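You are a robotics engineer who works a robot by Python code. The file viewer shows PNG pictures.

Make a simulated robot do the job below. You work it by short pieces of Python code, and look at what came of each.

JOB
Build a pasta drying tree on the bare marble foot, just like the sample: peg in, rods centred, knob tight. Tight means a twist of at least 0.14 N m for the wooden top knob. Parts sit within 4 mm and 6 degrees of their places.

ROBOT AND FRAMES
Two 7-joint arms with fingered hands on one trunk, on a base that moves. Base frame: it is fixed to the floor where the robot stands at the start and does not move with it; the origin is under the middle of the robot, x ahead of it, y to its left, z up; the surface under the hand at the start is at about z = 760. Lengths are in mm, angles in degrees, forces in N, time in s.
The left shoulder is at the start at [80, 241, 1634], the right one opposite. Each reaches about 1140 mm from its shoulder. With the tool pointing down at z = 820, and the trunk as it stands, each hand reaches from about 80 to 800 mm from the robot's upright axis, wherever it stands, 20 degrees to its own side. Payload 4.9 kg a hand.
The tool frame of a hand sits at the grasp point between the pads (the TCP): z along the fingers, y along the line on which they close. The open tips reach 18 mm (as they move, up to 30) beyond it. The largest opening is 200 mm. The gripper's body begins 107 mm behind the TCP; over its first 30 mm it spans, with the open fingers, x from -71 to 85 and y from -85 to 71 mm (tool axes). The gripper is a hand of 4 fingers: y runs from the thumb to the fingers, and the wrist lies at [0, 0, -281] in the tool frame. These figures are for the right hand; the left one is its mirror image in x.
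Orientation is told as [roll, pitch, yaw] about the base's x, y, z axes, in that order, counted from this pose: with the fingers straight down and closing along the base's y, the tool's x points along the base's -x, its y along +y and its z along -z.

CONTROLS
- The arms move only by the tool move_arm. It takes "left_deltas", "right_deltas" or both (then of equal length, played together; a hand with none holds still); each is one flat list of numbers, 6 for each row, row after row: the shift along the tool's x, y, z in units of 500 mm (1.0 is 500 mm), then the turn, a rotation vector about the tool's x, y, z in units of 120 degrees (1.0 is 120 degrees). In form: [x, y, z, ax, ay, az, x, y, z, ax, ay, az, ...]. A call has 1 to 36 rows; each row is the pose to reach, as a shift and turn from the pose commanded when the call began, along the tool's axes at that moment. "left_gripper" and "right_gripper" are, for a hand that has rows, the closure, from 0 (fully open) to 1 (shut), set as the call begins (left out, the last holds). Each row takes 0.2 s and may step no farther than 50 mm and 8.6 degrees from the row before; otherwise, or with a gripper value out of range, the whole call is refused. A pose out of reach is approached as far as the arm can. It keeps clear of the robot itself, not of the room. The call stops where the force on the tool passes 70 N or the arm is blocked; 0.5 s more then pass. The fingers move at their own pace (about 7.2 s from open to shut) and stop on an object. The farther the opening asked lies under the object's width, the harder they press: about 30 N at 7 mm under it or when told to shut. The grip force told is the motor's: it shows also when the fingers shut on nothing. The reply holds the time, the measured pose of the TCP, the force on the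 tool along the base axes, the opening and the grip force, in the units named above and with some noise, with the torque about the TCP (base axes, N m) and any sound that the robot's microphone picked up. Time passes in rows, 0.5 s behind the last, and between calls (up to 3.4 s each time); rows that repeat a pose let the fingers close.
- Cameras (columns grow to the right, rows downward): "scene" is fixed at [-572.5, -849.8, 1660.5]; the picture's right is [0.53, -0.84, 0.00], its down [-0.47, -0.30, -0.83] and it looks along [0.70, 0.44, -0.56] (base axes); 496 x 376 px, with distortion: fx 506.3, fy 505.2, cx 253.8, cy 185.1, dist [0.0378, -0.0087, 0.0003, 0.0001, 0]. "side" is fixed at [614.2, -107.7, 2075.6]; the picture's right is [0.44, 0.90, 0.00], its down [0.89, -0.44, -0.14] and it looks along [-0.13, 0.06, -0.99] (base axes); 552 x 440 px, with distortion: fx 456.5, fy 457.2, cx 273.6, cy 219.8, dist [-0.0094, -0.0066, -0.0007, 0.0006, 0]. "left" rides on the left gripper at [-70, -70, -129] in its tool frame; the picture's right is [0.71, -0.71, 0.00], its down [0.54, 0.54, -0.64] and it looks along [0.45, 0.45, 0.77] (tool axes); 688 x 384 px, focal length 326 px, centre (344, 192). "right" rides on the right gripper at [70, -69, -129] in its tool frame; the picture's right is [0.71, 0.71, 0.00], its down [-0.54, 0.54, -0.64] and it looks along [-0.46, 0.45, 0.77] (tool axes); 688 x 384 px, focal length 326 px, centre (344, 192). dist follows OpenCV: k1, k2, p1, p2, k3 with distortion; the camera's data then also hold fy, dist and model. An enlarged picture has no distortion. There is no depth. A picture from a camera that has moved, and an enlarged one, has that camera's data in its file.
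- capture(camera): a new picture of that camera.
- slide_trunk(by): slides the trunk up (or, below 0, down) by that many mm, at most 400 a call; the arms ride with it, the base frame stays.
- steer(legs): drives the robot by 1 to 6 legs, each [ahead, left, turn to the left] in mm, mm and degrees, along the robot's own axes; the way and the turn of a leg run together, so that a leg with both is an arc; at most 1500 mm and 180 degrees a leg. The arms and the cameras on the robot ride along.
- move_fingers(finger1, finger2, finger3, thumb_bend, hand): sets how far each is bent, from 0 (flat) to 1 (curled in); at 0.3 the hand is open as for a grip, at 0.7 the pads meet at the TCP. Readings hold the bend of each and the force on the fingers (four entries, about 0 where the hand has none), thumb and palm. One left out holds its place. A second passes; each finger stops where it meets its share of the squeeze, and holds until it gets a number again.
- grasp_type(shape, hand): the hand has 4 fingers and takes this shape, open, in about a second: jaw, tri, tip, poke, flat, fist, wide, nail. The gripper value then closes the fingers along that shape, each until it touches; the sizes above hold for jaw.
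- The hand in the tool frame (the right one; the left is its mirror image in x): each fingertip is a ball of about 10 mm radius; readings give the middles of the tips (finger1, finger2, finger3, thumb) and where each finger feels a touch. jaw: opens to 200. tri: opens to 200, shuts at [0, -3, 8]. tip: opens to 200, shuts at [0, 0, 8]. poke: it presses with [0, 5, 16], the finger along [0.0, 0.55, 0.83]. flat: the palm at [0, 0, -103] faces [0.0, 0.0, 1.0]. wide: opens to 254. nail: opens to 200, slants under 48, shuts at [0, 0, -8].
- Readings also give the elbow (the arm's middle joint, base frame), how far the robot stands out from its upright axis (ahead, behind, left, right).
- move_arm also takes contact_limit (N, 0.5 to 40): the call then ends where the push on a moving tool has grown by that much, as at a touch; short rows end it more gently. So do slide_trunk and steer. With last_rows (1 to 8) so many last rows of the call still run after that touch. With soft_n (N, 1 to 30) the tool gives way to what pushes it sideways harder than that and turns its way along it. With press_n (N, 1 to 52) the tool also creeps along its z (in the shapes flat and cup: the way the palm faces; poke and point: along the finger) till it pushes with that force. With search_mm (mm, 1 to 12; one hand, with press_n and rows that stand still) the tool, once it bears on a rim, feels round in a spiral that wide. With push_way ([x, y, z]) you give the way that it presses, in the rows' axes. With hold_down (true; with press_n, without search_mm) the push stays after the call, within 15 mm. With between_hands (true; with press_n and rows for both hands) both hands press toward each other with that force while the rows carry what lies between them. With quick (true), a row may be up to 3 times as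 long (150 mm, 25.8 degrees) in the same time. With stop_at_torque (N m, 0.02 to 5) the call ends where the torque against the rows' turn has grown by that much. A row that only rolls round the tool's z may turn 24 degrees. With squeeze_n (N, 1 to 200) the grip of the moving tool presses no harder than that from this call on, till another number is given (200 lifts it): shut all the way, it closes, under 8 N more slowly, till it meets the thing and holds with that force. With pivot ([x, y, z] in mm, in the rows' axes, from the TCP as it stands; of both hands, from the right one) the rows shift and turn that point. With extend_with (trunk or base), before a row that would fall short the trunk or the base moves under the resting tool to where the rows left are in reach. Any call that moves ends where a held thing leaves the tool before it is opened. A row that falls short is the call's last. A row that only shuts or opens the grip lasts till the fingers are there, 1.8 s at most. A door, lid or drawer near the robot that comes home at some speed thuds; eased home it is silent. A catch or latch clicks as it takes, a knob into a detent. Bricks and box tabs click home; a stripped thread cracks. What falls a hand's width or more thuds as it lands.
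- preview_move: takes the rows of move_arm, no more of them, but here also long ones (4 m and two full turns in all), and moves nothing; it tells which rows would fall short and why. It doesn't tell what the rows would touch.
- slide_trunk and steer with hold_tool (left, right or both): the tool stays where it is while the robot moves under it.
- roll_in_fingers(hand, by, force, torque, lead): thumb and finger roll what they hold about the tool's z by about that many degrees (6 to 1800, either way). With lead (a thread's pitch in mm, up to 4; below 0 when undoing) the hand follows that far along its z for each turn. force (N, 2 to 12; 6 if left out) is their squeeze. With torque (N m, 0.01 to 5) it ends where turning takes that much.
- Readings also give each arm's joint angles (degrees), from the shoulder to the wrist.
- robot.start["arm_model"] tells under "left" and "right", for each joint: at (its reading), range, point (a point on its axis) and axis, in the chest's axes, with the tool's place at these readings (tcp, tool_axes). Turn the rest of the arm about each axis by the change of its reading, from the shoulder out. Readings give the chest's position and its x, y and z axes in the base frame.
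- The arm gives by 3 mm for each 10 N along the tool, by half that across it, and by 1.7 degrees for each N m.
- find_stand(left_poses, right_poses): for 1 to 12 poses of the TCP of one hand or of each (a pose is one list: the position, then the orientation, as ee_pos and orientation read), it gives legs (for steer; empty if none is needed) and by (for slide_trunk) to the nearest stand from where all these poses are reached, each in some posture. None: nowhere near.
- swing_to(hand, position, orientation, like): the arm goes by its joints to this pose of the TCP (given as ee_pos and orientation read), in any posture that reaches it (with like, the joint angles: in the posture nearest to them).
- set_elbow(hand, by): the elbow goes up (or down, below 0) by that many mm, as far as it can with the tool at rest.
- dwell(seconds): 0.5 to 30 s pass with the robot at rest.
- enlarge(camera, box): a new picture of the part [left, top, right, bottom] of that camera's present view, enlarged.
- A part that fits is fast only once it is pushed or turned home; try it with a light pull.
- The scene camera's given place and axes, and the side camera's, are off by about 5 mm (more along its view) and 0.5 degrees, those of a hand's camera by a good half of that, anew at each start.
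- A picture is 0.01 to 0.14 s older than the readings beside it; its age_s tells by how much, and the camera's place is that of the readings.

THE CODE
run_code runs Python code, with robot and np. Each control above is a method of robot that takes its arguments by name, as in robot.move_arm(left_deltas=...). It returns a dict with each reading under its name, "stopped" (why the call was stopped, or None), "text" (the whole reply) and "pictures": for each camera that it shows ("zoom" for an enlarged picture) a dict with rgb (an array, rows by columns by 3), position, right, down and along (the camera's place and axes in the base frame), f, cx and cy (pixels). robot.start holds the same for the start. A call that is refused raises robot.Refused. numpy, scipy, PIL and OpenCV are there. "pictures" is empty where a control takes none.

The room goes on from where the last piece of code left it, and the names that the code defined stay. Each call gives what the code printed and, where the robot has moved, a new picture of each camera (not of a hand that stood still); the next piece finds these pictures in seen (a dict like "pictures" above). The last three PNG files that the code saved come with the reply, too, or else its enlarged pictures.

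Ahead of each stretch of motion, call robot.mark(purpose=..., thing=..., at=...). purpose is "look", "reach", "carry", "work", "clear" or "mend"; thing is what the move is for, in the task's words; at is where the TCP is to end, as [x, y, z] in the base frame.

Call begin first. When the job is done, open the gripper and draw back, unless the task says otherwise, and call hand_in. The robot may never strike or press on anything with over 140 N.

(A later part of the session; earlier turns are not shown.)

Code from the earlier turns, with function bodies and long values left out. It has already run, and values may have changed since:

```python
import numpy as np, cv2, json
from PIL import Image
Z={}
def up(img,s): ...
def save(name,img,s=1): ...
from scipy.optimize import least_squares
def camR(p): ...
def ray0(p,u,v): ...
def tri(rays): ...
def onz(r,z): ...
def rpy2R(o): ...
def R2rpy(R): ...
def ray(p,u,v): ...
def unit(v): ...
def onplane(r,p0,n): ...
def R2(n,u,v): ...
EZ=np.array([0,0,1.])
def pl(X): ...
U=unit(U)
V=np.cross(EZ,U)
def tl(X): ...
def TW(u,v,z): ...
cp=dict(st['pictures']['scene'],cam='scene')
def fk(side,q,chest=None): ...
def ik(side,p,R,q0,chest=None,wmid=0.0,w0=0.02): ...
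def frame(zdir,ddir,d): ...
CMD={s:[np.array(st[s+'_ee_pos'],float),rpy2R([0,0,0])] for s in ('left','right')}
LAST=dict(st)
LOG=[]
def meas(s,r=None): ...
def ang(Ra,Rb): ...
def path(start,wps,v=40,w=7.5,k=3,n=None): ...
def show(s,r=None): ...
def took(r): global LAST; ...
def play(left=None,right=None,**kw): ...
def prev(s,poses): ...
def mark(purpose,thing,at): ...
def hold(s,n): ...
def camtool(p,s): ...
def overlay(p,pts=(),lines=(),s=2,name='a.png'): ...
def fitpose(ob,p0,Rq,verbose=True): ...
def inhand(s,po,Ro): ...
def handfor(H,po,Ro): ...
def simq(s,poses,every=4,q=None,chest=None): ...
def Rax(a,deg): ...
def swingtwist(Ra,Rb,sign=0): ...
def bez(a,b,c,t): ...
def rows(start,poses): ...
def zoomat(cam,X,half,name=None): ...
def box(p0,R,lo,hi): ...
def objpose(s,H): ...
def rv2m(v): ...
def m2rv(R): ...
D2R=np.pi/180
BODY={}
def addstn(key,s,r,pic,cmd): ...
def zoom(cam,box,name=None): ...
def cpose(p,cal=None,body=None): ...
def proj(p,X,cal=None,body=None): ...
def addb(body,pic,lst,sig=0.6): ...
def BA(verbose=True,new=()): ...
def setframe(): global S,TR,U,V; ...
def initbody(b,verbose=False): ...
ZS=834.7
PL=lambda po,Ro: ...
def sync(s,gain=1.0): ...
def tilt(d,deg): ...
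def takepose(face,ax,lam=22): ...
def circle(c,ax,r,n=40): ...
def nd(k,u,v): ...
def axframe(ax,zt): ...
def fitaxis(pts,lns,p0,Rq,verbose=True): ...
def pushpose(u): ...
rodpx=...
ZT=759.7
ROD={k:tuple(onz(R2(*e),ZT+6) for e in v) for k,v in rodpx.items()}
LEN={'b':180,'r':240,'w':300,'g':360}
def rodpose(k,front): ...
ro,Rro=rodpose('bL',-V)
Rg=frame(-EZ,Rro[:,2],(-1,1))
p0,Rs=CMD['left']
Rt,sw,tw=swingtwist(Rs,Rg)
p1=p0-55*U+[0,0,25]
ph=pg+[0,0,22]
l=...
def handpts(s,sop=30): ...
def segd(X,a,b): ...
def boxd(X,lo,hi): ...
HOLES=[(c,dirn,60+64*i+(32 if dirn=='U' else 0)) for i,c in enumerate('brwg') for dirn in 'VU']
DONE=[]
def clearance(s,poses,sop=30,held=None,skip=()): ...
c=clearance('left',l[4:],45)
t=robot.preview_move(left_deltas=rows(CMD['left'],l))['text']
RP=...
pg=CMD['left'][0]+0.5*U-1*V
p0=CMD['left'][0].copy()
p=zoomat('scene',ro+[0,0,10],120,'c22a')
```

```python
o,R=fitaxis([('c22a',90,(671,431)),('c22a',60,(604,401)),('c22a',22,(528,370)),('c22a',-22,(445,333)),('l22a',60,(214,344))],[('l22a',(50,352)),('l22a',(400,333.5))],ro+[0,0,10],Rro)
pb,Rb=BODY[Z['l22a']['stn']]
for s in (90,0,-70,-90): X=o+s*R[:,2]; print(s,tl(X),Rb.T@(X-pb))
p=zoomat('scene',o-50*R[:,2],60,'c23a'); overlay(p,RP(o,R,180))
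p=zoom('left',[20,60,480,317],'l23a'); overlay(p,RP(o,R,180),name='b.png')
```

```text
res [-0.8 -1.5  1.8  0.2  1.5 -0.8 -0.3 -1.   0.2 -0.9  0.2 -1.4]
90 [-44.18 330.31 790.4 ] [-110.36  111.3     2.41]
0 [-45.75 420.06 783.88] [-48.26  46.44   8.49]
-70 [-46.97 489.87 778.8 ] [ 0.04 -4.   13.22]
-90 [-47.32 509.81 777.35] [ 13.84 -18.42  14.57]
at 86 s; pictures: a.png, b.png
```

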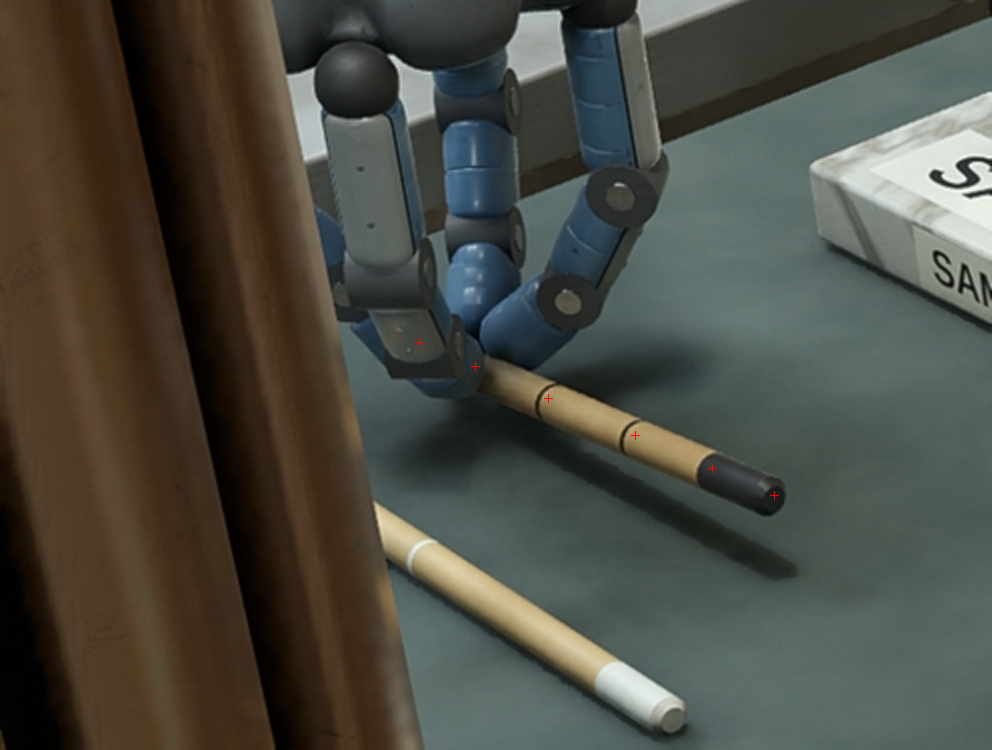

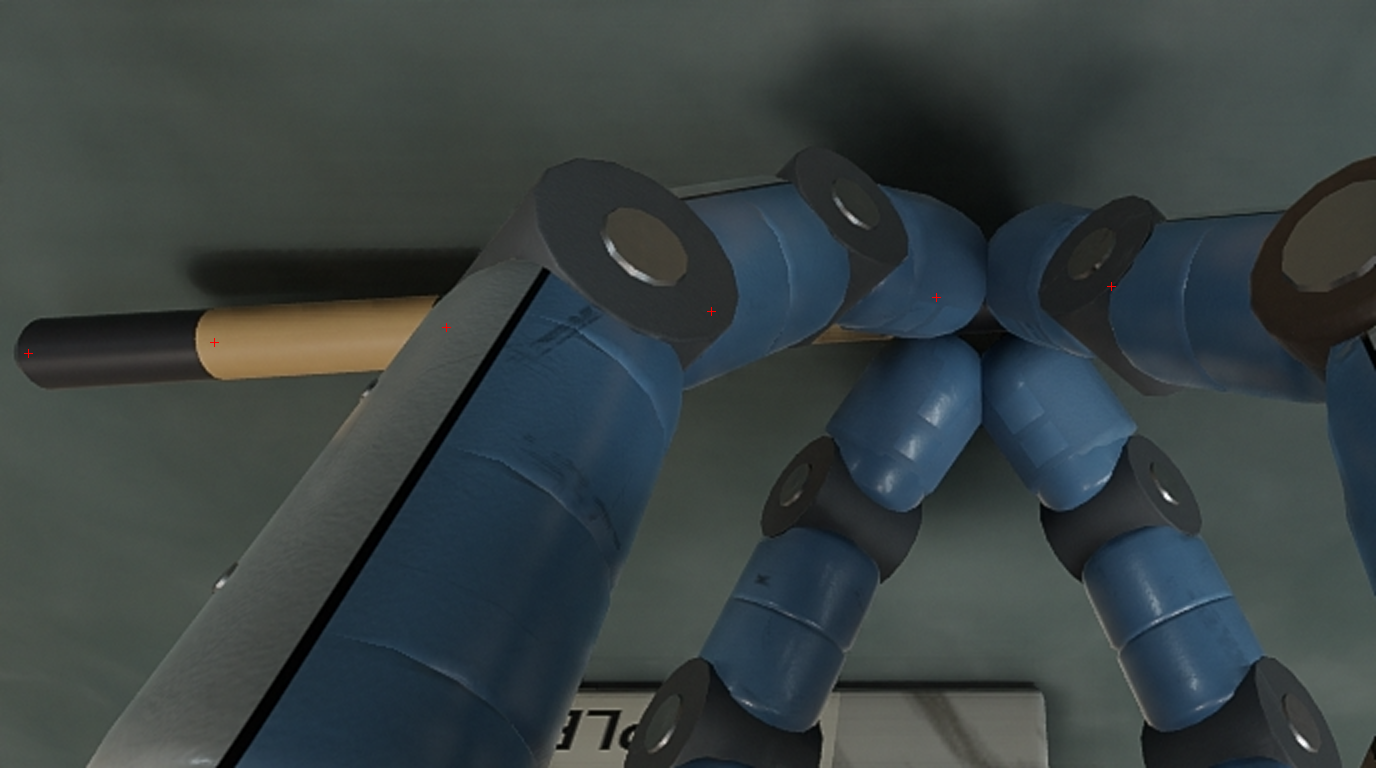

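```python
from scipy.ndimage import map_coordinates, gaussian_filter1d
def samp(p,uv):
    im=p['rgb'].astype(float)
    return np.stack([map_coordinates(im[...,c],[uv[...,1]-.5,uv[...,0]-.5],order=1,cval=np.nan) for c in range(3)],-1)
def woodness(c):
    r,g,b=c[...,0],c[...,1],c[...,2]; sat=(r-b)/(r+5); h=(g-b)/(r-b+1e-3)
    return np.nan_to_num(np.clip((sat-.17)/.1,0,1)*np.clip((h-.42)/.08,0,1)*np.clip((.85-h)/.08,0,1))
def rodmeasure(p,o,R,L,margin=8,colour=None):
    a=R[:,2]; co,cR=cpose(p); ss=np.arange(-L/2+33,L/2-32,2.); C=o+ss[:,None]*a
    n=unit(np.cross(a,o-co)); dt=.1; ts=np.arange(-margin-8,margin+8+dt/2,dt)
    ok=(C-co)@cR[:,2]>30
    if ok.sum()<5: return [],[]
    ss=ss[ok]; C=C[ok]
    I=samp(p,proj(p,C[:,None]+ts[None,:,None]*n))
    mmpx=np.median((C-co)@cR[:,2])/p['f']
    G=np.nan_to_num(np.linalg.norm(gaussian_filter1d(np.concatenate([I*.5,2*(I[...,:1]-I[...,2:])],-1),max(.7*mmpx,.15)/dt,axis=1,order=1),axis=-1))/dt*mmpx
    W=woodness(I); cs=np.cumsum(W,1); idx=np.arange(80,len(ts)-80)
    inner=(cs[:,idx+42]-cs[:,idx-42])/84
    sc=np.minimum(np.minimum(G[:,idx-60],G[:,idx+60]),14)*(inner>.7); scs=gaussian_filter1d(sc,3,axis=1); off=ts[idx]
    vis=np.where(sc.max(1)>3)[0]
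    if len(vis)<5: return [],[]
    fr=(ss-ss[vis[0]])/max(ss[vis[-1]]-ss[vis[0]],1); g=np.arange(0,len(off),2)
    J=np.clip(np.round(g[:,None,None]*(1-fr[vis])+g[None,:,None]*fr[vis]).astype(int),0,len(off)-1)
    tot=scs[vis[None,None,:],J].sum(-1); i0,i1=np.unravel_index(tot.argmax(),tot.shape)
    lns=[];so=[]
    for k,j in zip(vis,J[i0,i1]):
        if sc[k,max(j-4,0):j+5].max()<3: continue
        c=idx[j]; e1=c-60-8+G[k,c-68:c-51].argmax(); e2=c+60-8+G[k,c+52:c+69].argmax()
        if abs(e2-e1-120)<9: t=(ts[e1]+ts[e2])/2; lns.append(proj(p,C[k]+t*n)); so.append((ss[k],t))
    if len(lns)<5: return [],[]
    so=np.array(so); pf_=np.polyfit(so[:,0],so[:,1],1) if np.ptp(so[:,0])>25 else [0,so[:,1].mean()]
    fdir=np.cross(n,a); fdir*=np.sign(fdir@(co-o)); marks=[]
    for sgn in (1,-1):   # the caps' edges, on the side that faces the camera
        s0=sgn*(L/2-30)
        if np.abs(so[:,0]-s0).min()>25: continue
        q=s0+sgn*np.arange(-margin-5,margin+5,dt); X=o+q[:,None]*a+np.polyval(pf_,q)[:,None]*n+6*fdir
        c=samp(p,proj(p,X)); w=woodness(c); cs=np.cumsum(w); ii=np.arange(45,len(q)-45)
        d=(2*cs[ii]-cs[ii-40]-cs[ii+40])/40; k=ii[d.argmax()]
        if d.max()>.75 and not np.isnan(c[k-40:k+40]).any():
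            r_,g_,b_=c[k+15:k+40].mean(0); m=max(r_,g_,b_)
            good={'b':m<120 and m-min(r_,g_,b_)<22,'r':r_>1.4*g_,'g':g_>1.15*r_ and g_>1.1*b_,'w':m>110 and m-min(r_,g_,b_)<.2*m and r_>.9*b_,None:True}[colour]
            gg=np.linalg.norm(gaussian_filter1d(np.nan_to_num(c),max(.7*mmpx,.15)/dt,axis=0,order=1),axis=1); k=k-10+gg[k-10:k+11].argmax()
            if good: marks.append((s0,proj(p,X[k]-6*fdir)))
    return lns,marks
def rodfit(names,o,R,L,colour,margin=8,verbose=True,prior=0.02,at=0):
    for it,mg in enumerate((margin,2.5)):
        M={n:rodmeasure(Z[n],o,R,L,mg,colour) for n in names}
        def f(x):
            Rn=rv2m(R@np.array([x[3],x[4],0])/100)@R; a=Rn[:,2]; c=o+at*R[:,2]+x[:3]-at*a; res=[x*prior]
            for n,(lns,marks) in M.items():
                if not lns: continue
                co,cR=cpose(Z[n]); nn=unit(np.cross(a,c-co)); uv=np.array(lns)
                d=np.c_[(uv[:,0]-Z[n]['cx'])/Z[n]['f'],(uv[:,1]-Z[n]['cy'])/Z[n]['f'],np.ones(len(uv))]@cR.T
                fd=unit((c-co)-((c-co)@a)*a); wgt=(1/.25 if 'stn' not in Z[n] else 1/.6)
                res.append((d@nn)/(d@fd)*((c-co)@fd)*wgt*np.sqrt(4/max(len(uv),20)))
                for s0,m in marks:
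                    dd=ray(Z[n],*m)[1]; X=co+dd*((c-co)@fd)/(dd@fd); res.append([((X-c)@a-s0)*wgt*.7])
            return np.concatenate(res)
        s=least_squares(f,np.zeros(5),loss='soft_l1'); x=s.x
        Rn=rv2m(R@np.array([x[3],x[4],0])/100)@R; o=o+at*R[:,2]+x[:3]-at*Rn[:,2]; R=Rn
    if verbose: print('rodfit',{n:(len(a),len(b)) for n,(a,b) in M.items()},'cost',round(s.cost,2),'mid',tl(o),'tip',tl(o+L/2*R[:,2]),'dir deg',np.degrees(R[:,2]@TR))
    return o,R
print(rodfit(['c22a','l22a'],o,R,180,'b')[0])
print(rodfit(['s_rodsL','c_rodsL','l_rods'],ro,Rro,180,'b')[0], tl(ro))
zoomat('side',o,130,'s23a'); o,R=rodfit(['c22a','l23a','s23a'],o,R,180,'b')
def rodlines(p,o,R,L):
    n=unit(np.cross(R[:,2],o-cpose(p)[0])); a=R[:,2]
    return [[o+sg*6*n+s*a for s in np.linspace(-L/2,L/2,12)] for sg in (1,-1)]+[circle(o+a*(L/2-30),a,6),circle(o+a*L/2,a,4)]
overlay(Z['s23a'],[],rodlines(Z['s23a'],o,R,180)); overlay(Z['c22a'],[],rodlines(Z['c22a'],o,R,180),name='b.png')
```

```text
rodfit {'c22a': (52, 1), 'l22a': (12, 1)} cost 0.42 mid [-38.17 418.08 776.22] tip [-46.69 329.87 791.92] dir deg [ -5.42 -56.16   9.99]
[509.95 435.6  776.22]
rodfit {'s_rodsL': (57, 2), 'c_rodsL': (11, 0), 'l_rods': (44, 2)} cost 1.65 mid [-45.48 417.31 766.25] tip [-45.87 327.31 766.37] dir deg [ -0.25 -57.3    0.08]
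[502.61 436.06 766.25] [-45.81 418.54 765.7 ]
rodfit {'c22a': (53, 1), 'l23a': (13, 1), 's23a': (52, 1)} cost 3.36 mid [-44.74 419.74 781.92] tip [-43.98 330.07 789.54] dir deg [  0.48 -57.09   4.85]
at 86 s; pictures: a.png, b.png
```

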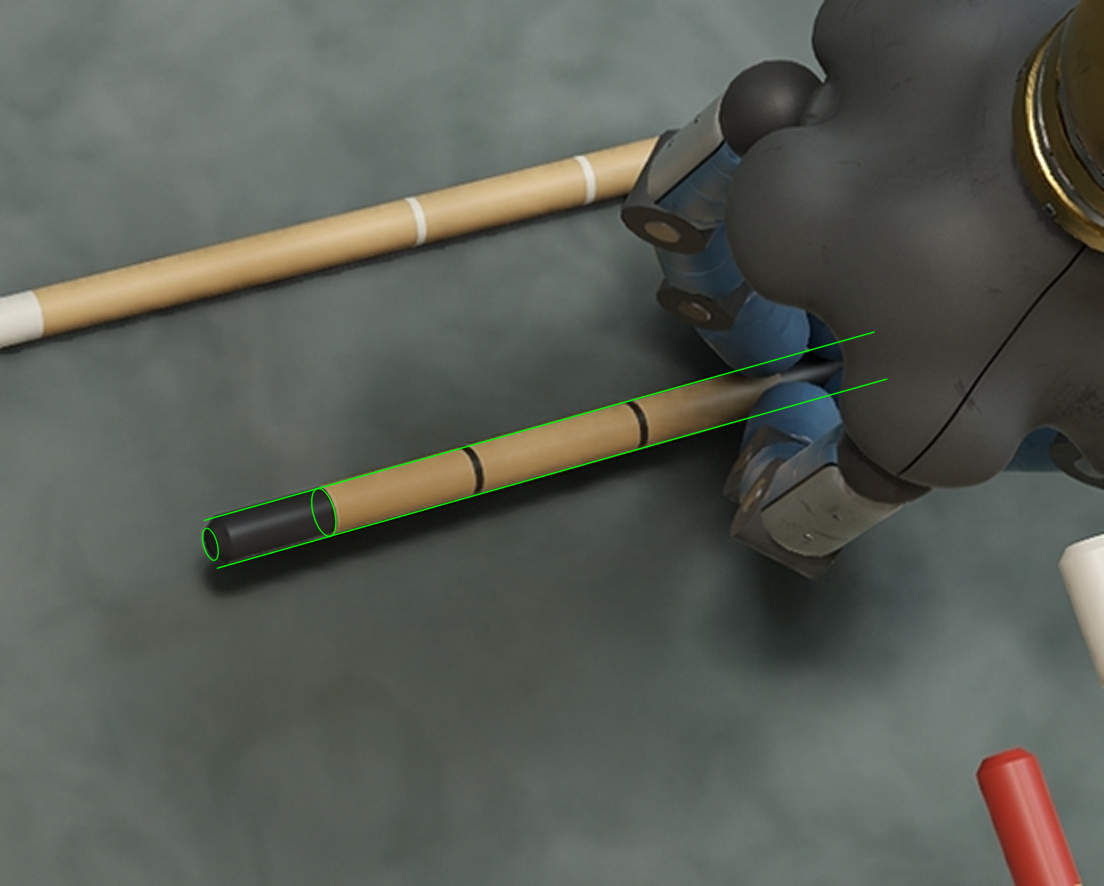

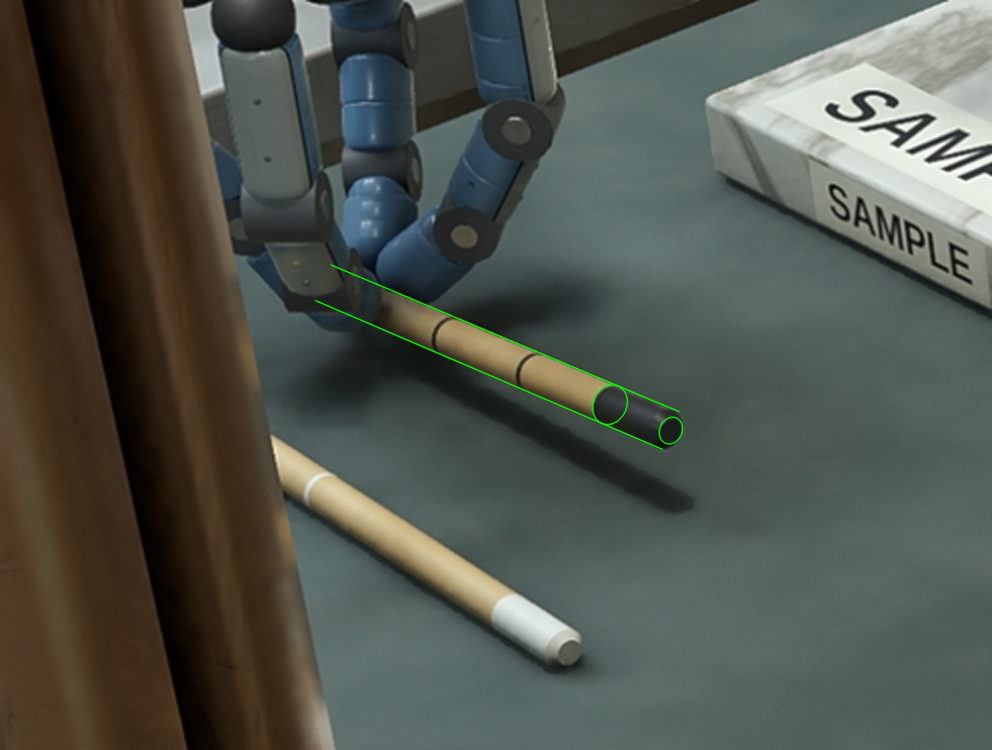

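```python
CMD['left'][0]=BODY[Z['l22a']['stn']][0].copy()
Hrod=inhand('left',o,axframe(R[:,2],CMD['left'][1][:,2])); print(Hrod[0],Hrod[1][:,2])
def lookrod(s,H,L,colour,margin=8,tipzoom=True,cams=('scene','side'),own=False,show_=True):
    o,R=objpose(s,H); n=str(len(LOG)); names=[]
    for cam in cams:
        nm={'scene':'c','side':'s','left':'l','right':'r'}[cam]+n+'r'; zoomat(cam,o+R[:,2]*(L/2-70),150,nm); names.append(nm)
        if L>250 and cam in('scene','side'): zoomat(cam,o-R[:,2]*10,150,nm+'2'); names.append(nm+'2')
    if own: zoom(s,[0,0,688,384],s[0]+n+'o'); names.append(s[0]+n+'o')
    o,R=rodfit(names,o,R,L,colour,margin,at=-(H[0]@H[1][:,2]))
    if show_:
        for nm,fn in zip([x for x in names if not x.endswith('2')],('a.png','b.png','c.png')): overlay(Z[nm],[],rodlines(Z[nm],o,R,L),name=fn)
    H2=inhand(s,o,axframe(R[:,2],CMD[s][1][:,2]))
    print('in hand: at TCP',H2[0]-(H2[0]@H2[1][:,2])*H2[1][:,2],'centre at',H2[0]@H2[1][:,2],'turned by',np.degrees(np.cross(H[1][:,2],H2[1][:,2])))
    return H2
w1=handfor(Hrod,TW(-20,290,808),axframe(-V,-EZ))
l=path(CMD['left'],[w1],v=18,k=3); clearance('left',l,18,(Hrod,180))
r=play(left=l)
Hrod=lookrod('left',Hrod,180,'b',own=True)
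```

```text
[-47.57  47.63  10.12] [-0.69  0.72 -0.08]
clear {'table': (10, 0), 'srods': (-2, 6)}
left t=88.8 uvz [-19.91 357.07 823.5 ] off cmd [-0.85  1.01 -0.29] [0.04 0.12 0.27] F [-0.2, -0.1, 0.1] T [-0.01, -0.02, -0.02] w 19.0 gf 10.1
   tips [[-14.8, -3.1, 5.4], [2.0, 14.4, 5.6], [14.6, 1.9, 6.3], [-0.3, -13.6, 4.9]] ff [7.0, 7.0, 7.0, 0.0, 5.3, 0.1] q [-87.9, -21.4, 76.0, 84.8, 16.1, -80.1, -45.3] chest [4.9, -0.1, 1634.1]
   extra {'left_touch': [[-9.9, 2.2, 14.2], [0.2, 9.8, 12.0], [10.9, -0.7, 13.7], [4.5, -13.1, 13.9]], "left joints allow a turn about the tool's z of": [150.0, -240.0]}
rodfit {'c29r': (52, 1), 's29r': (50, 1), 'l29o': (13, 1)} cost 4.5 mid [-20.37 290.27 808.24] tip [-21.14 200.27 808.4 ] dir deg [ -0.49 -57.29   0.1 ]
in hand: at TCP [-1.59  0.33 15.61] centre at 65.92152527349823 turned by [-0.1  -0.04  0.48]
at 89 s; pictures: scene, left, side, a.png, b.png, c.png
```

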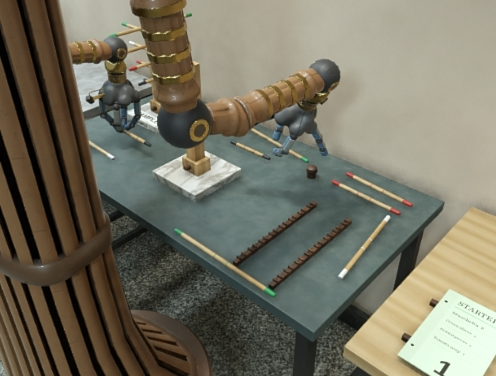

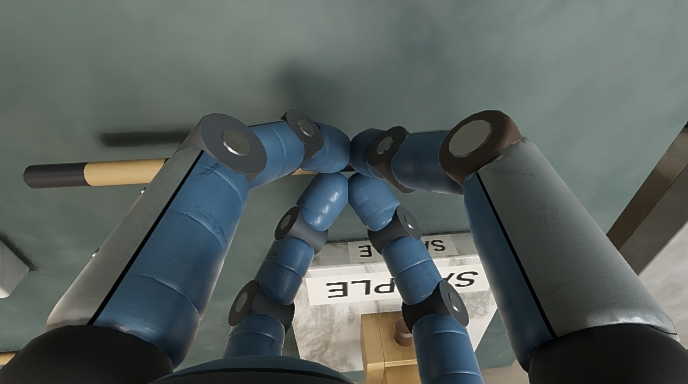

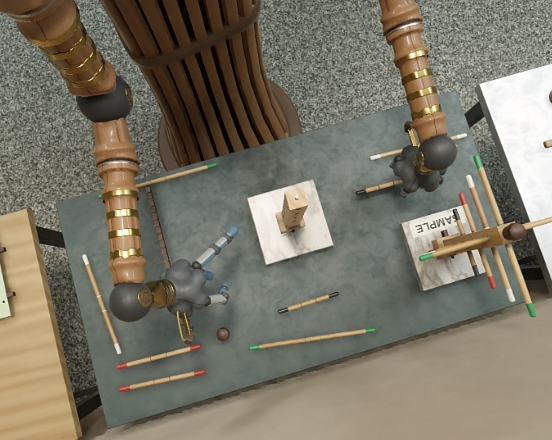

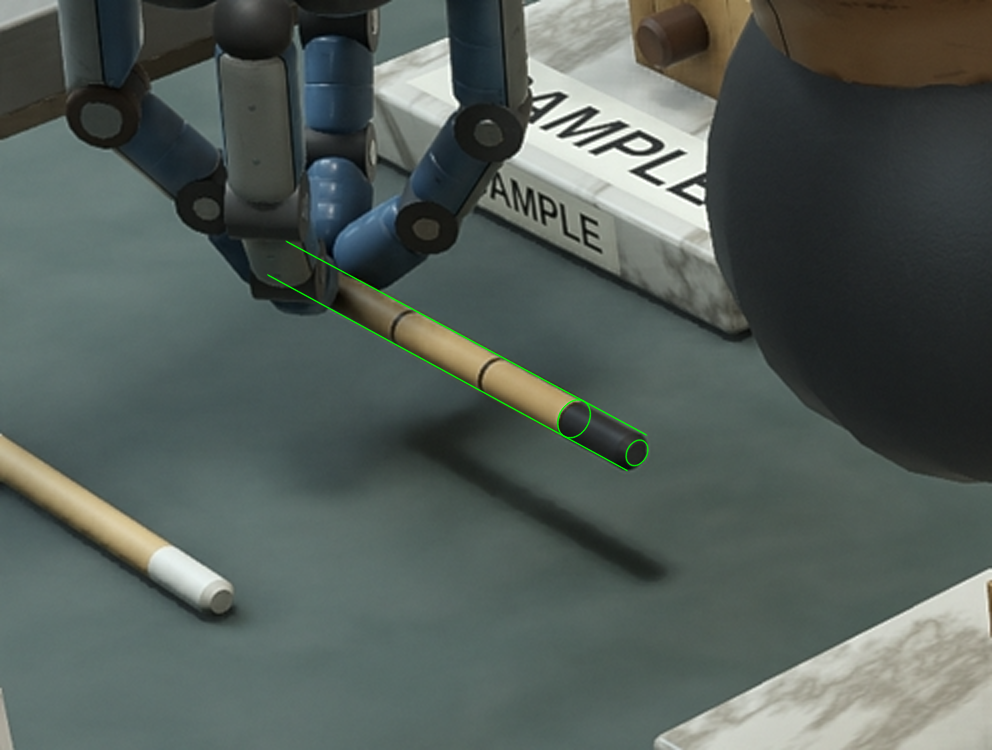

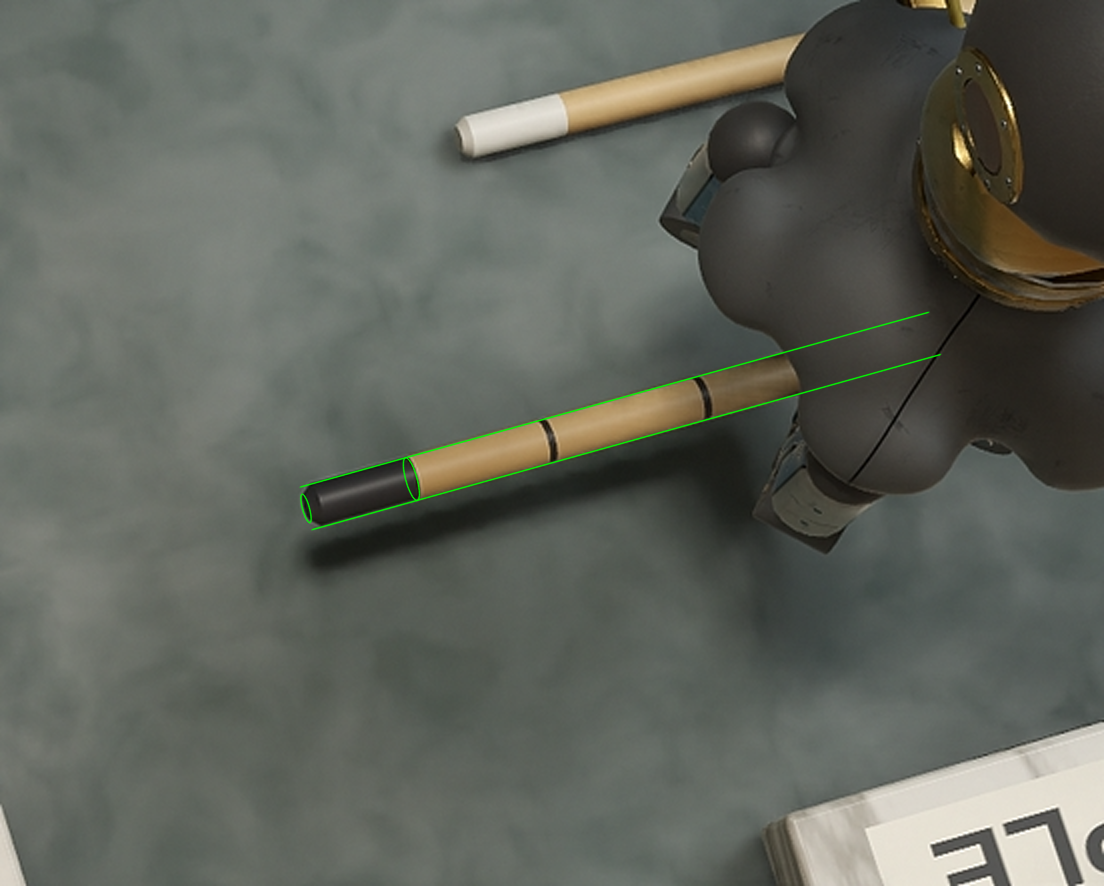

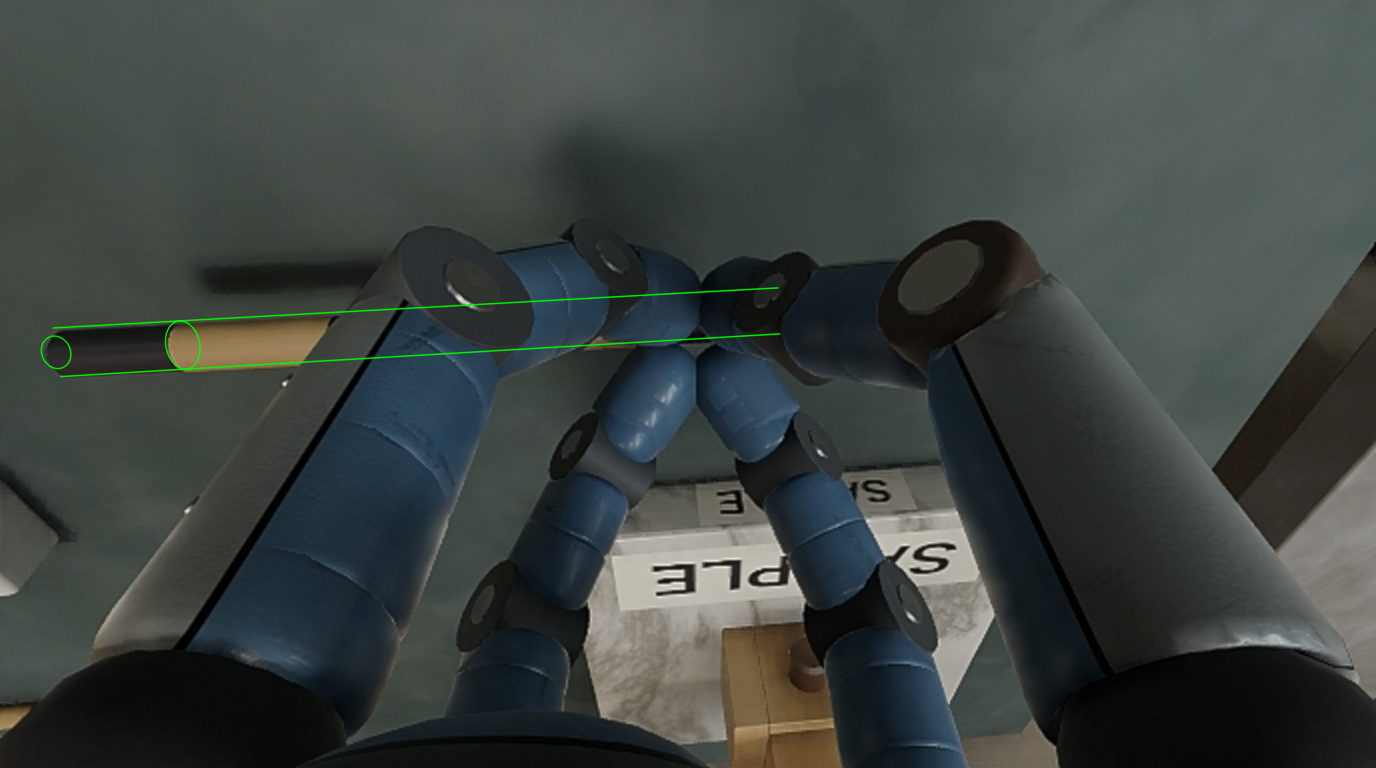

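```python
p=zoom('side',[390,140,552,330]); old=np.array(Image.open('003_zoom.png').convert('RGB'))
save('a.png',np.hstack([old,p['rgb'],np.abs(old.astype(int)-p['rgb']).clip(0,255).astype(np.uint8)]))
p=zoom('side',[410,190,540,290]); old=Z['s_samp']['rgb']
save('b.png',np.hstack([p['rgb'],np.abs(old.astype(int)-p['rgb']).clip(0,255).astype(np.uint8)]))
pp_,R_=meas('left')
p=zoomat('side',pp_-281*R_[:,2],140); overlay(p,[TW(15,401,ZS+284)],[circle(pp_-281*R_[:,2],pp_-281*R_[:,2]-cpose(p)[0],48)],name='c.png')
```

```text
Traceback (most recent call last):
  File "code50", line 2, in <module>
    p=zoom('side',[390,140,552,330]); old=np.array(Image.open('003_zoom.png').convert('RGB'))
                                                   ~~~~~~~~~~^^^^^^^^^^^^^^^^
FileNotFoundError: [Errno 2] No such file or directory: '003_zoom.png'
at 89 s; pictures: 182_zoom.png
```

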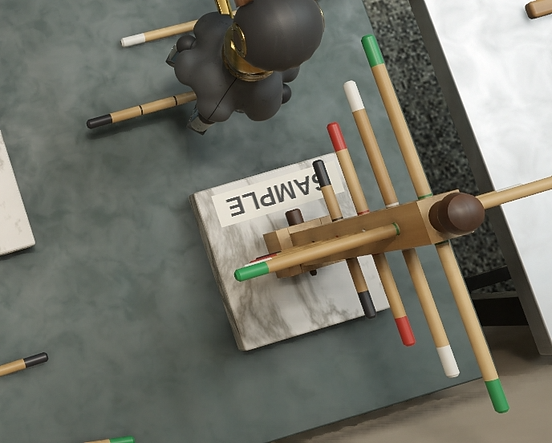

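```python
p=zoom('side',[410,190,540,290]); old=Z['s_samp']['rgb']
save('a.png',np.hstack([p['rgb'],np.abs(old.astype(int)-p['rgb']).clip(0,255).astype(np.uint8)]))
pp_,R_=meas('left')
print('sample green tip',tl(onz(ray(zoom('side',[390,140,552,330]),369,36),ZS+284)))
p=zoomat('side',pp_-281*R_[:,2],140); overlay(p,[TW(15,401,ZS+284)],[circle(pp_-281*R_[:,2],pp_-281*R_[:,2]-cpose(p)[0],48)],name='b.png',s=1)
print([tl(p-281*R[:,2]).round().tolist() for p,R in l])
def go(s,poses,sop=18,held=None,minc=6,skip=(),first=0,**kw):
    c=clearance(s,poses[first:],sop,held,skip)
    bad={k:v for k,v in c.items() if v[0]<minc and k not in skip}
    t=robot.preview_move(**{s+'_deltas':rows(CMD[s],poses)})['text']
    if bad or not t.startswith('every'): raise RuntimeError(f'not run: {bad} {t[:300]}')
    return play(**{s:poses},**kw)
```

```text
sample green tip [  15.45  406.17 1118.7 ]
[[-44.0, 484.0, 1074.0], [-42.0, 474.0, 1076.0], [-40.0, 459.0, 1079.0], [-36.0, 439.0, 1083.0], [-33.0, 420.0, 1087.0], [-30.0, 400.0, 1091.0], [-27.0, 380.0, 1094.0], [-24.0, 361.0, 1098.0], [-21.0, 345.0, 1101.0], [-19.0, 336.0, 1103.0], [-19.0, 332.0, 1104.0]]
at 89 s; pictures: a.png, b.png
```

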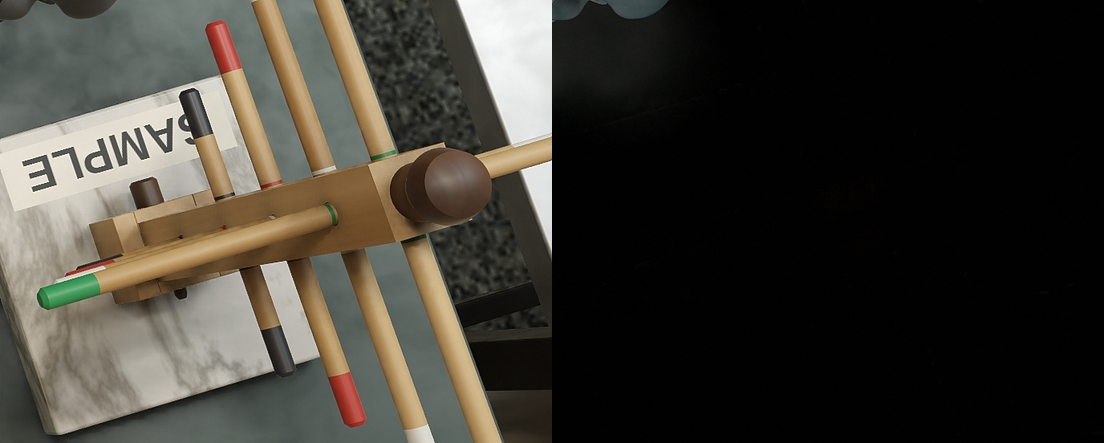

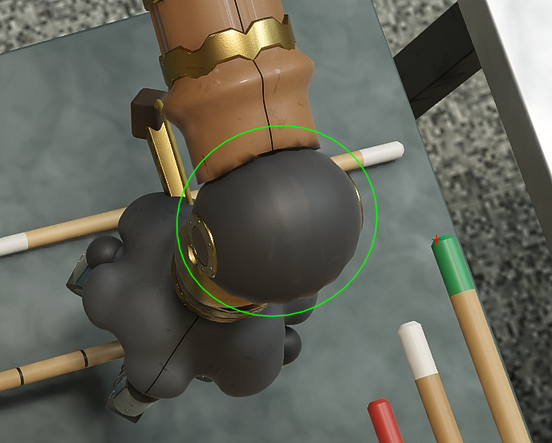

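```python
roF,RroF=rodpose('bF',V)
RgF=frame(-EZ,RroF[:,2],(-1,-1)); pgF=roF-69*RroF[:,2]; pgF[2]=ZT+19
def armpx(s,pose,q=None):
    q,e=ik(s,*pose,LAST[s+'_joint angles'] if q is None else q,LAST['chest position'],wmid=.3); pts=fk(s,q,LAST['chest position'])[2]
    print(q.round(),e,'shoulder, elbow, wrist in scene px',proj(cp,pts[[1,3,5]]).round().tolist())
armpx('right',(pgF+[0,0,45],RgF)); print(proj(cp,np.array([TW(0,30,895),TW(0,180,895)])))
tg=handfor(Hrod,TW(0,20+90+10,ZS+60),axframe(-V,-EZ))
p0=CMD['left'][0]
l=path(CMD['left'],[(bez(p0,TW(-25,250,900),tg[0],t),tg[1]) for t in np.linspace(0,1,9)[1:]],v=14,k=3)
p0=CMD['right'][0]; Rt,sw,tw=swingtwist(CMD['right'][1],RgF)
b=path(CMD['right'],[(bez(p0,TW(230,-130,930),pgF+[0,0,45],t),Rt(min(1,1.3*t))) for t in np.linspace(0,1,9)[1:]],v=14,k=3,n=len(l))
c1=clearance('left',l,18,(Hrod,180)); c2=clearance('right',b,110)
t=robot.preview_move(right_deltas=rows(CMD['right'],b),left_deltas=rows(CMD['left'],l))['text']; print(len(l),t[:200])
if t.startswith('every') and min(v[0] for v in list(c1.values())+list(c2.values()))>5:
    mark('carry','black rod',tg[0]-72*V)
    r=robot.grasp_type(shape='jaw',hand='right'); took(r)
    r=play(left=l,right=b,right_gripper=0.8)
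    Hrod=lookrod('left',Hrod,180,'b')
    o,R=objpose('left',Hrod); p=zoom('left',[0,110,230,238],'l31b'); overlay(p,[],rodlines(p,o,R,180)+[circle(TW(0,20,ZS+60),V,6.35)],name='c.png')
```

```text
[-11.  28.  -2.  46.   1. -74. 157.] 0.015780414926490162 shoulder, elbow, wrist in scene px [[133.0, -147.0], [214.0, 53.0], [267.0, 60.0]]
[[188.13 137.18]
 [156.9  121.97]]
clear {'post': (10, 16), 'socket': (53, 14), 'marble': (68, 7), 'table': (44, 0), 'srods': (25, 0)}
clear {'marble': (50, 16), 'table': (45, 16)}
17 every row is in reach
left fingertips at the last pose, as now bent (base frame): [[496.0, 194.0, 905.0], [519.0, 190.0, 905.0], [522.0, 206.0, 905.0], [501.0, 211.0, 906.0]]
right fingertips at the l
left t=94.0 uvz [  0.56 185.38 912.1 ] off cmd [-0.42 -0.48  1.73] [-0.11  0.26 -0.22] F [0.3, -0.3, 1.2] T [0.01, 0.04, 0.0] w 19.0 gf 9.7
   tips [[-14.8, -3.1, 5.4], [2.0, 14.4, 5.6], [14.6, 1.9, 6.3], [-0.3, -13.6, 4.9]] ff [7.0, 7.0, 6.9, 0.0, 5.4, 0.0] q [-88.0, -13.1, 67.1, 100.6, 7.3, -96.4, -33.2] chest [6.7, 0.7, 1634.8]
   extra {'left_touch': [[-10.0, 2.1, 14.0], [-0.4, 10.1, 11.9], [11.0, -1.3, 13.8], [4.3, -12.4, 13.7]], "left joints allow a turn about the tool's z of": [150.0, -210.0], "right joints allow a turn about the tool's z of": [20.0, -350.0]}
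right t=94.0 uvz [235.49 -82.75 824.9 ] off cmd [0.24 0.05 1.2 ] [ 0.08  0.06 -0.22] F [-0.5, 0.8, 0.0] T [0.04, -0.01, -0.01] w 40.4 gf 0.1
   tips [[30.6, -0.5, 7.7], [-0.3, 30.6, 8.2], [-28.9, 0.2, 7.7], [0.1, -29.7, 8.2]] ff [0.0, 0.0, 0.0, 0.0, 0.1, 0.0] q [-12.0, 26.9, -0.9, 48.4, 0.5, -75.1, 157.1] chest [6.7, 0.7, 1634.8]
   extra {'left_touch': [[-10.0, 2.1, 14.0], [-0.4, 10.1, 11.9], [11.0, -1.3, 13.8], [4.3, -12.4, 13.7]], "left joints allow a turn about the tool's z of": [150.0, -210.0], "right joints allow a turn about the tool's z of": [20.0, -350.0]}
rodfit {'c31r': (53, 1), 's31r': (44, 1)} cost 0.41 mid [ -0.99 120.49 895.48] tip [ -2.08  30.5  895.43] dir deg [ -0.69 -57.29  -0.03]
in hand: at TCP [-1.67  0.13 14.8 ] centre at 65.45846974122014 turned by [-0.02  0.07  0.69]
at 94 s; pictures: scene, right, left, side, a.png, b.png, c.png
```

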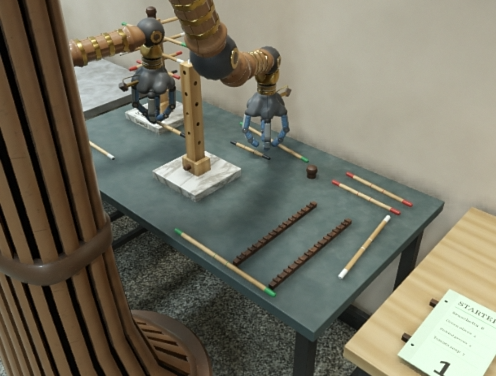

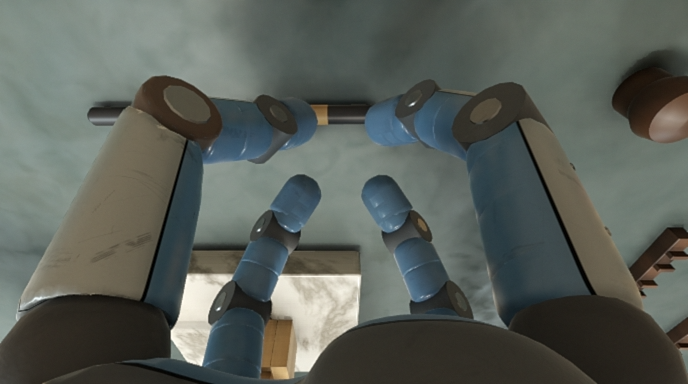

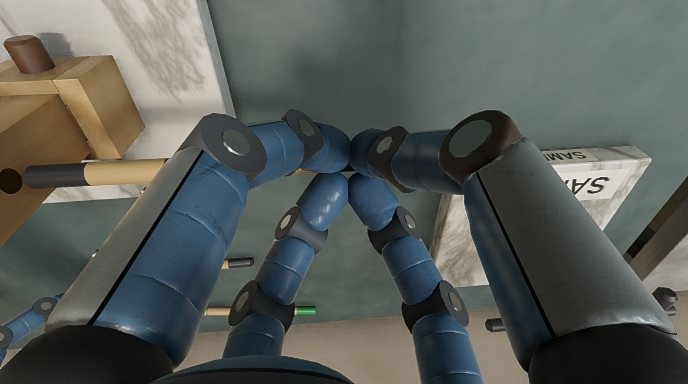

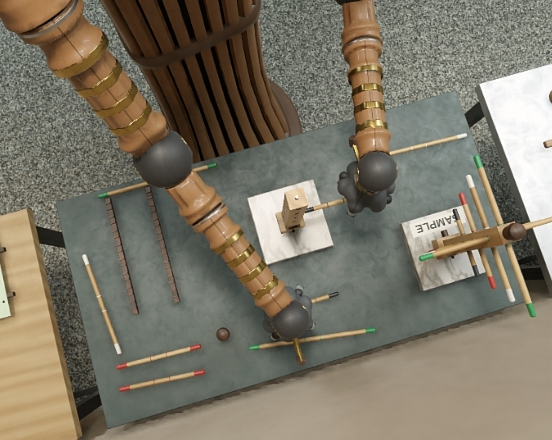

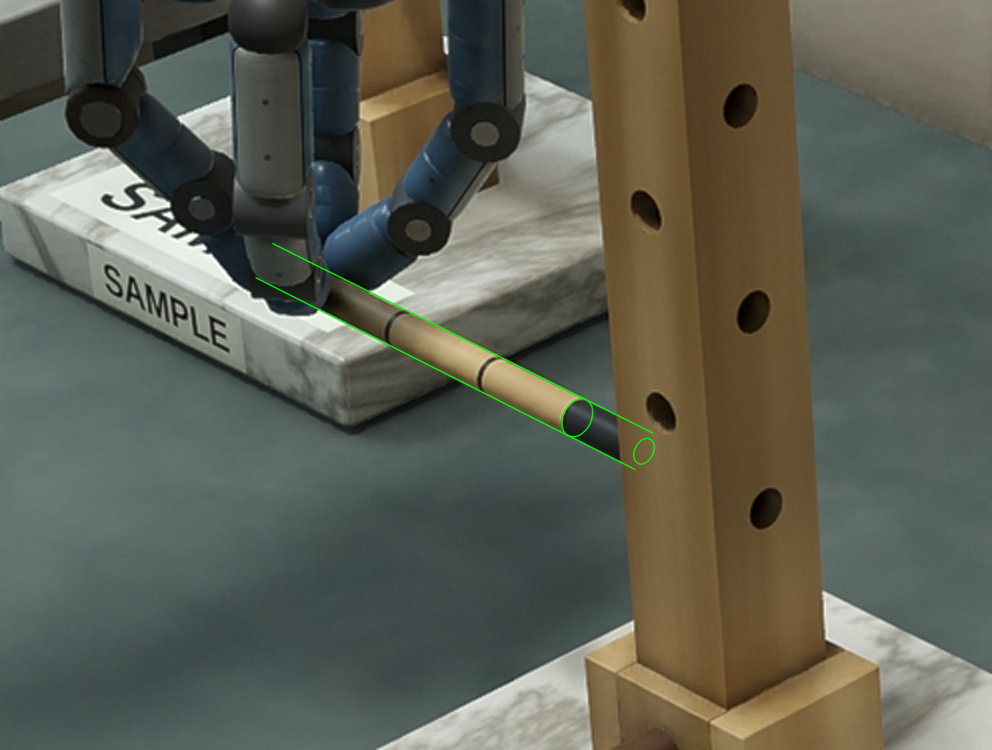

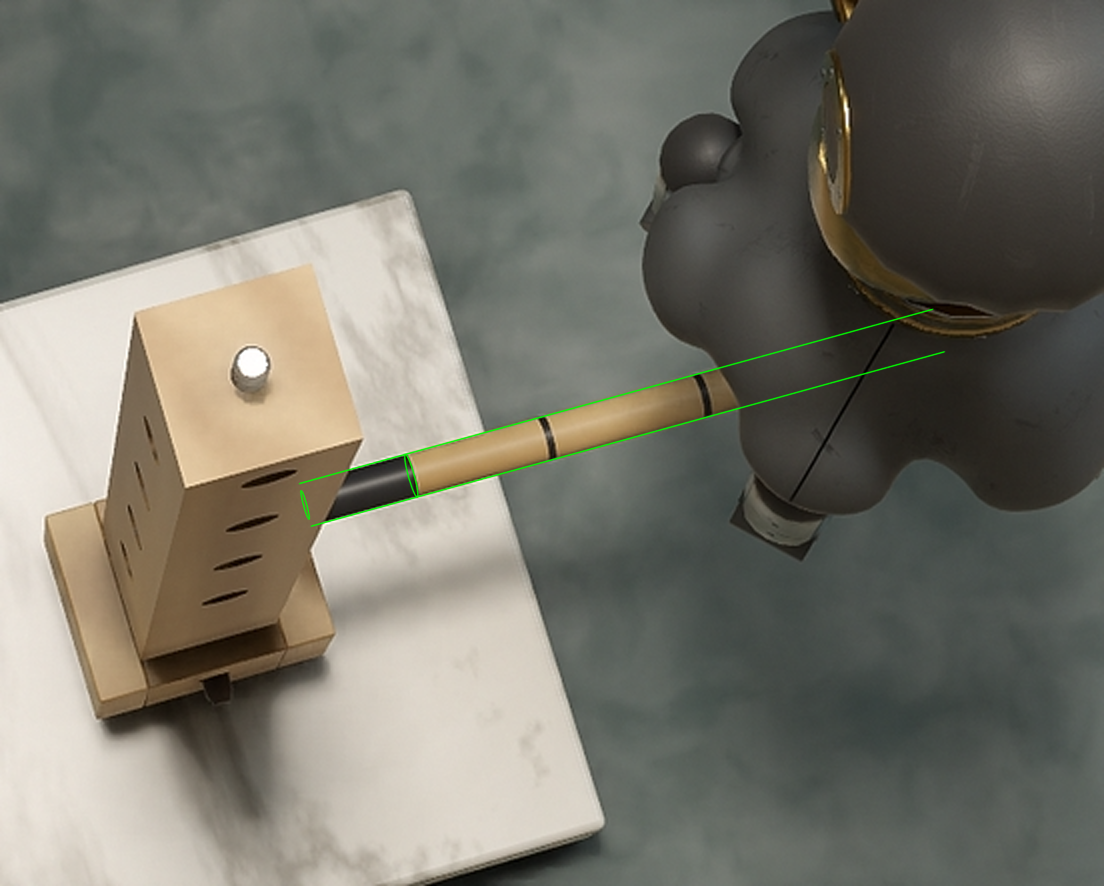

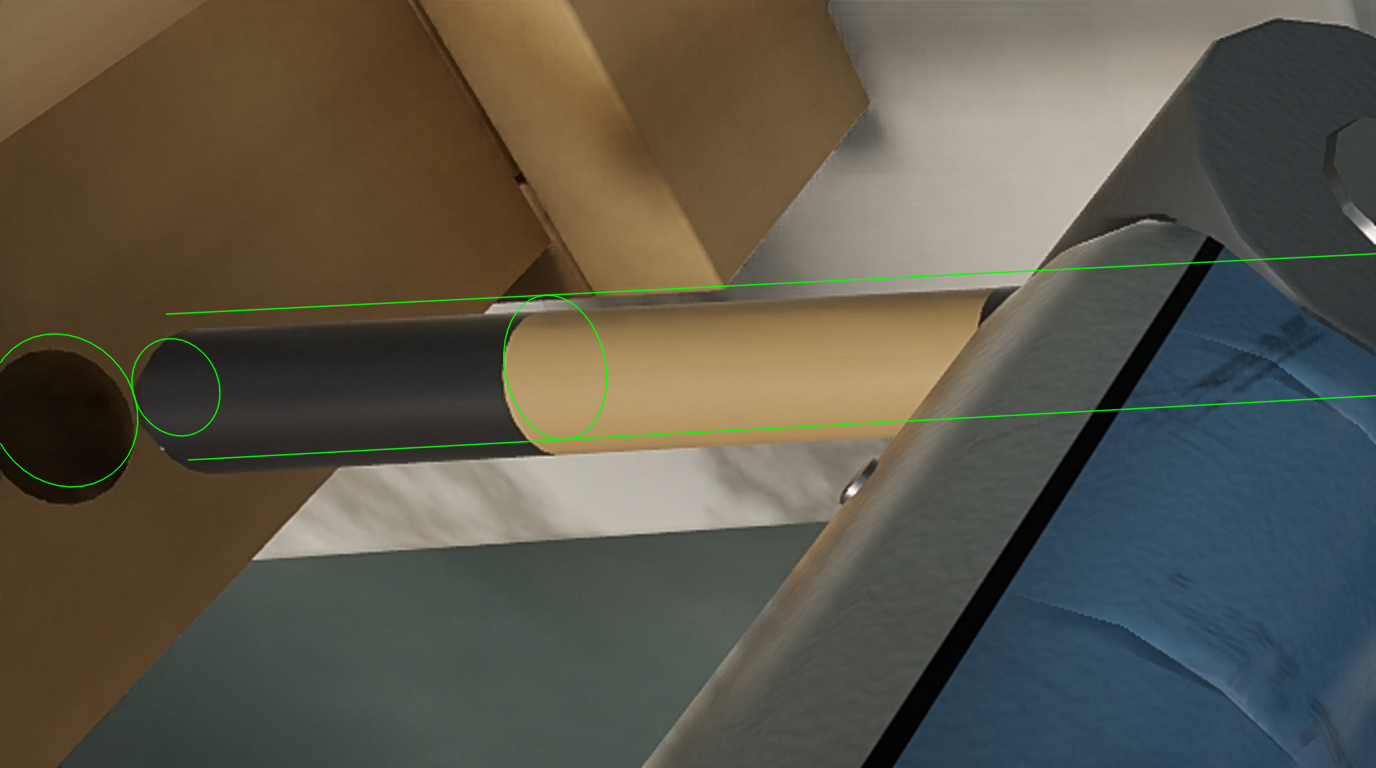

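```python
Rpostf=np.stack([-U,-V,EZ],1)
BODY['post']=[TW(0,0,ZS),Rpostf.copy()]
addb('post','c31r',[((20,0,156),(646,210.5)),((20,0,92),(661,411.5)),((0,20,188),(740.5,106)),((0,20,124),(753.5,311.5)),((0,20,60),(766,509))])
addb('post','s31r',[((20,20,304.8),(135,315)),((20,-20,304.8),(310,263)),((-20,-20,304.8),(363,438)),((-20,20,304.8),(187,490)),((-20,0,284),(269.5,479)),((-20,0,220),(252.5,523)),((-20,0,156),(238,562.5)),((-20,0,92),(225,597.5)),((-20,20,0),(143,657)),((-20,-20,0),(277,620))])
addb('post','l31b',[((0,20,60),(61,427))],1.5)
BA(False); setframe()
def postinfo():
    po,Ro=BODY['post']; print('post foot',tl(po),'top',tl(po+Ro@[0,0,304.8]),'turn',m2rv(Ro@np.stack([-U,-V,EZ],1).T)@TR)
postinfo()
def hole(h,front):
    """centre of the hole at height h and the rod's frame for going in along front"""
    po,Ro=BODY['post']; a=Ro[:,0] if abs(Ro[:,0]@front)>.7 else Ro[:,1]; return po+h*Ro[:,2],a*np.sign(a@front)
Hrod=lookrod('left',Hrod,180,'b',show_=False)
hc,ha=hole(60,-V); Rr_=axframe(ha,-EZ)
at=lambda d:handfor(Hrod,hc-d*ha,Rr_)
for d in (50,45,40): clearance('left',[at(d)],18)
l=path(CMD['left'],[(*at(114),3),(*at(46),4.5)],w=1,k=1.5)
mark('work','black rod',at(46)[0])
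r=go('left',l,minc=4,contact_limit=4)
Hrod=lookrod('left',Hrod,180,'b')
```

```text
S [479.01  17.53 834.9 ] -9.682621886327192 table 759.8009595612183
post foot [ -0.39   0.55 835.11] top [   0.74   -0.69 1139.9 ] turn [ 0.23  0.21 -0.05]
rodfit {'c31r': (50, 1), 's31r': (43, 1)} cost 0.88 mid [ -0.87 120.62 895.86] tip [ -1.91  30.63 895.73] dir deg [ -0.66 -57.29  -0.08]
in hand: at TCP [-0.71  1.03 14.37] centre at 64.63568028180607 turned by [0.03 0.04 0.06]
clear {'post': (6, 0)}
clear {'post': (1, 0), 'socket': (79, 0)}
clear {'post': (-4, 0), 'socket': (76, 0)}
clear {'post': (2, 18)}
Traceback (most recent call last):
  File "code53", line 20, in <module>
    r=go('left',l,minc=4,contact_limit=4)
  File "code51", line 12, in go
    if bad or not t.startswith('every'): raise RuntimeError(f'not run: {bad} {t[:300]}')
                                         ^^^^^^^^^^^^^^^^^^^^^^^^^^^^^^^^^^^^^^^^^^^^^^^
RuntimeError: not run: {'post': (2, 18)} every row is in reach
left fingertips at the last pose, as now bent (base frame): [[483.0, 121.0, 904.0], [506.0, 117.0, 904.0], [509.0, 133.0, 905.0], [488.0, 138.0, 906.0]]
at 94 s; pictures: scene, side, 193_zoom.png, 194_zoom.png
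```

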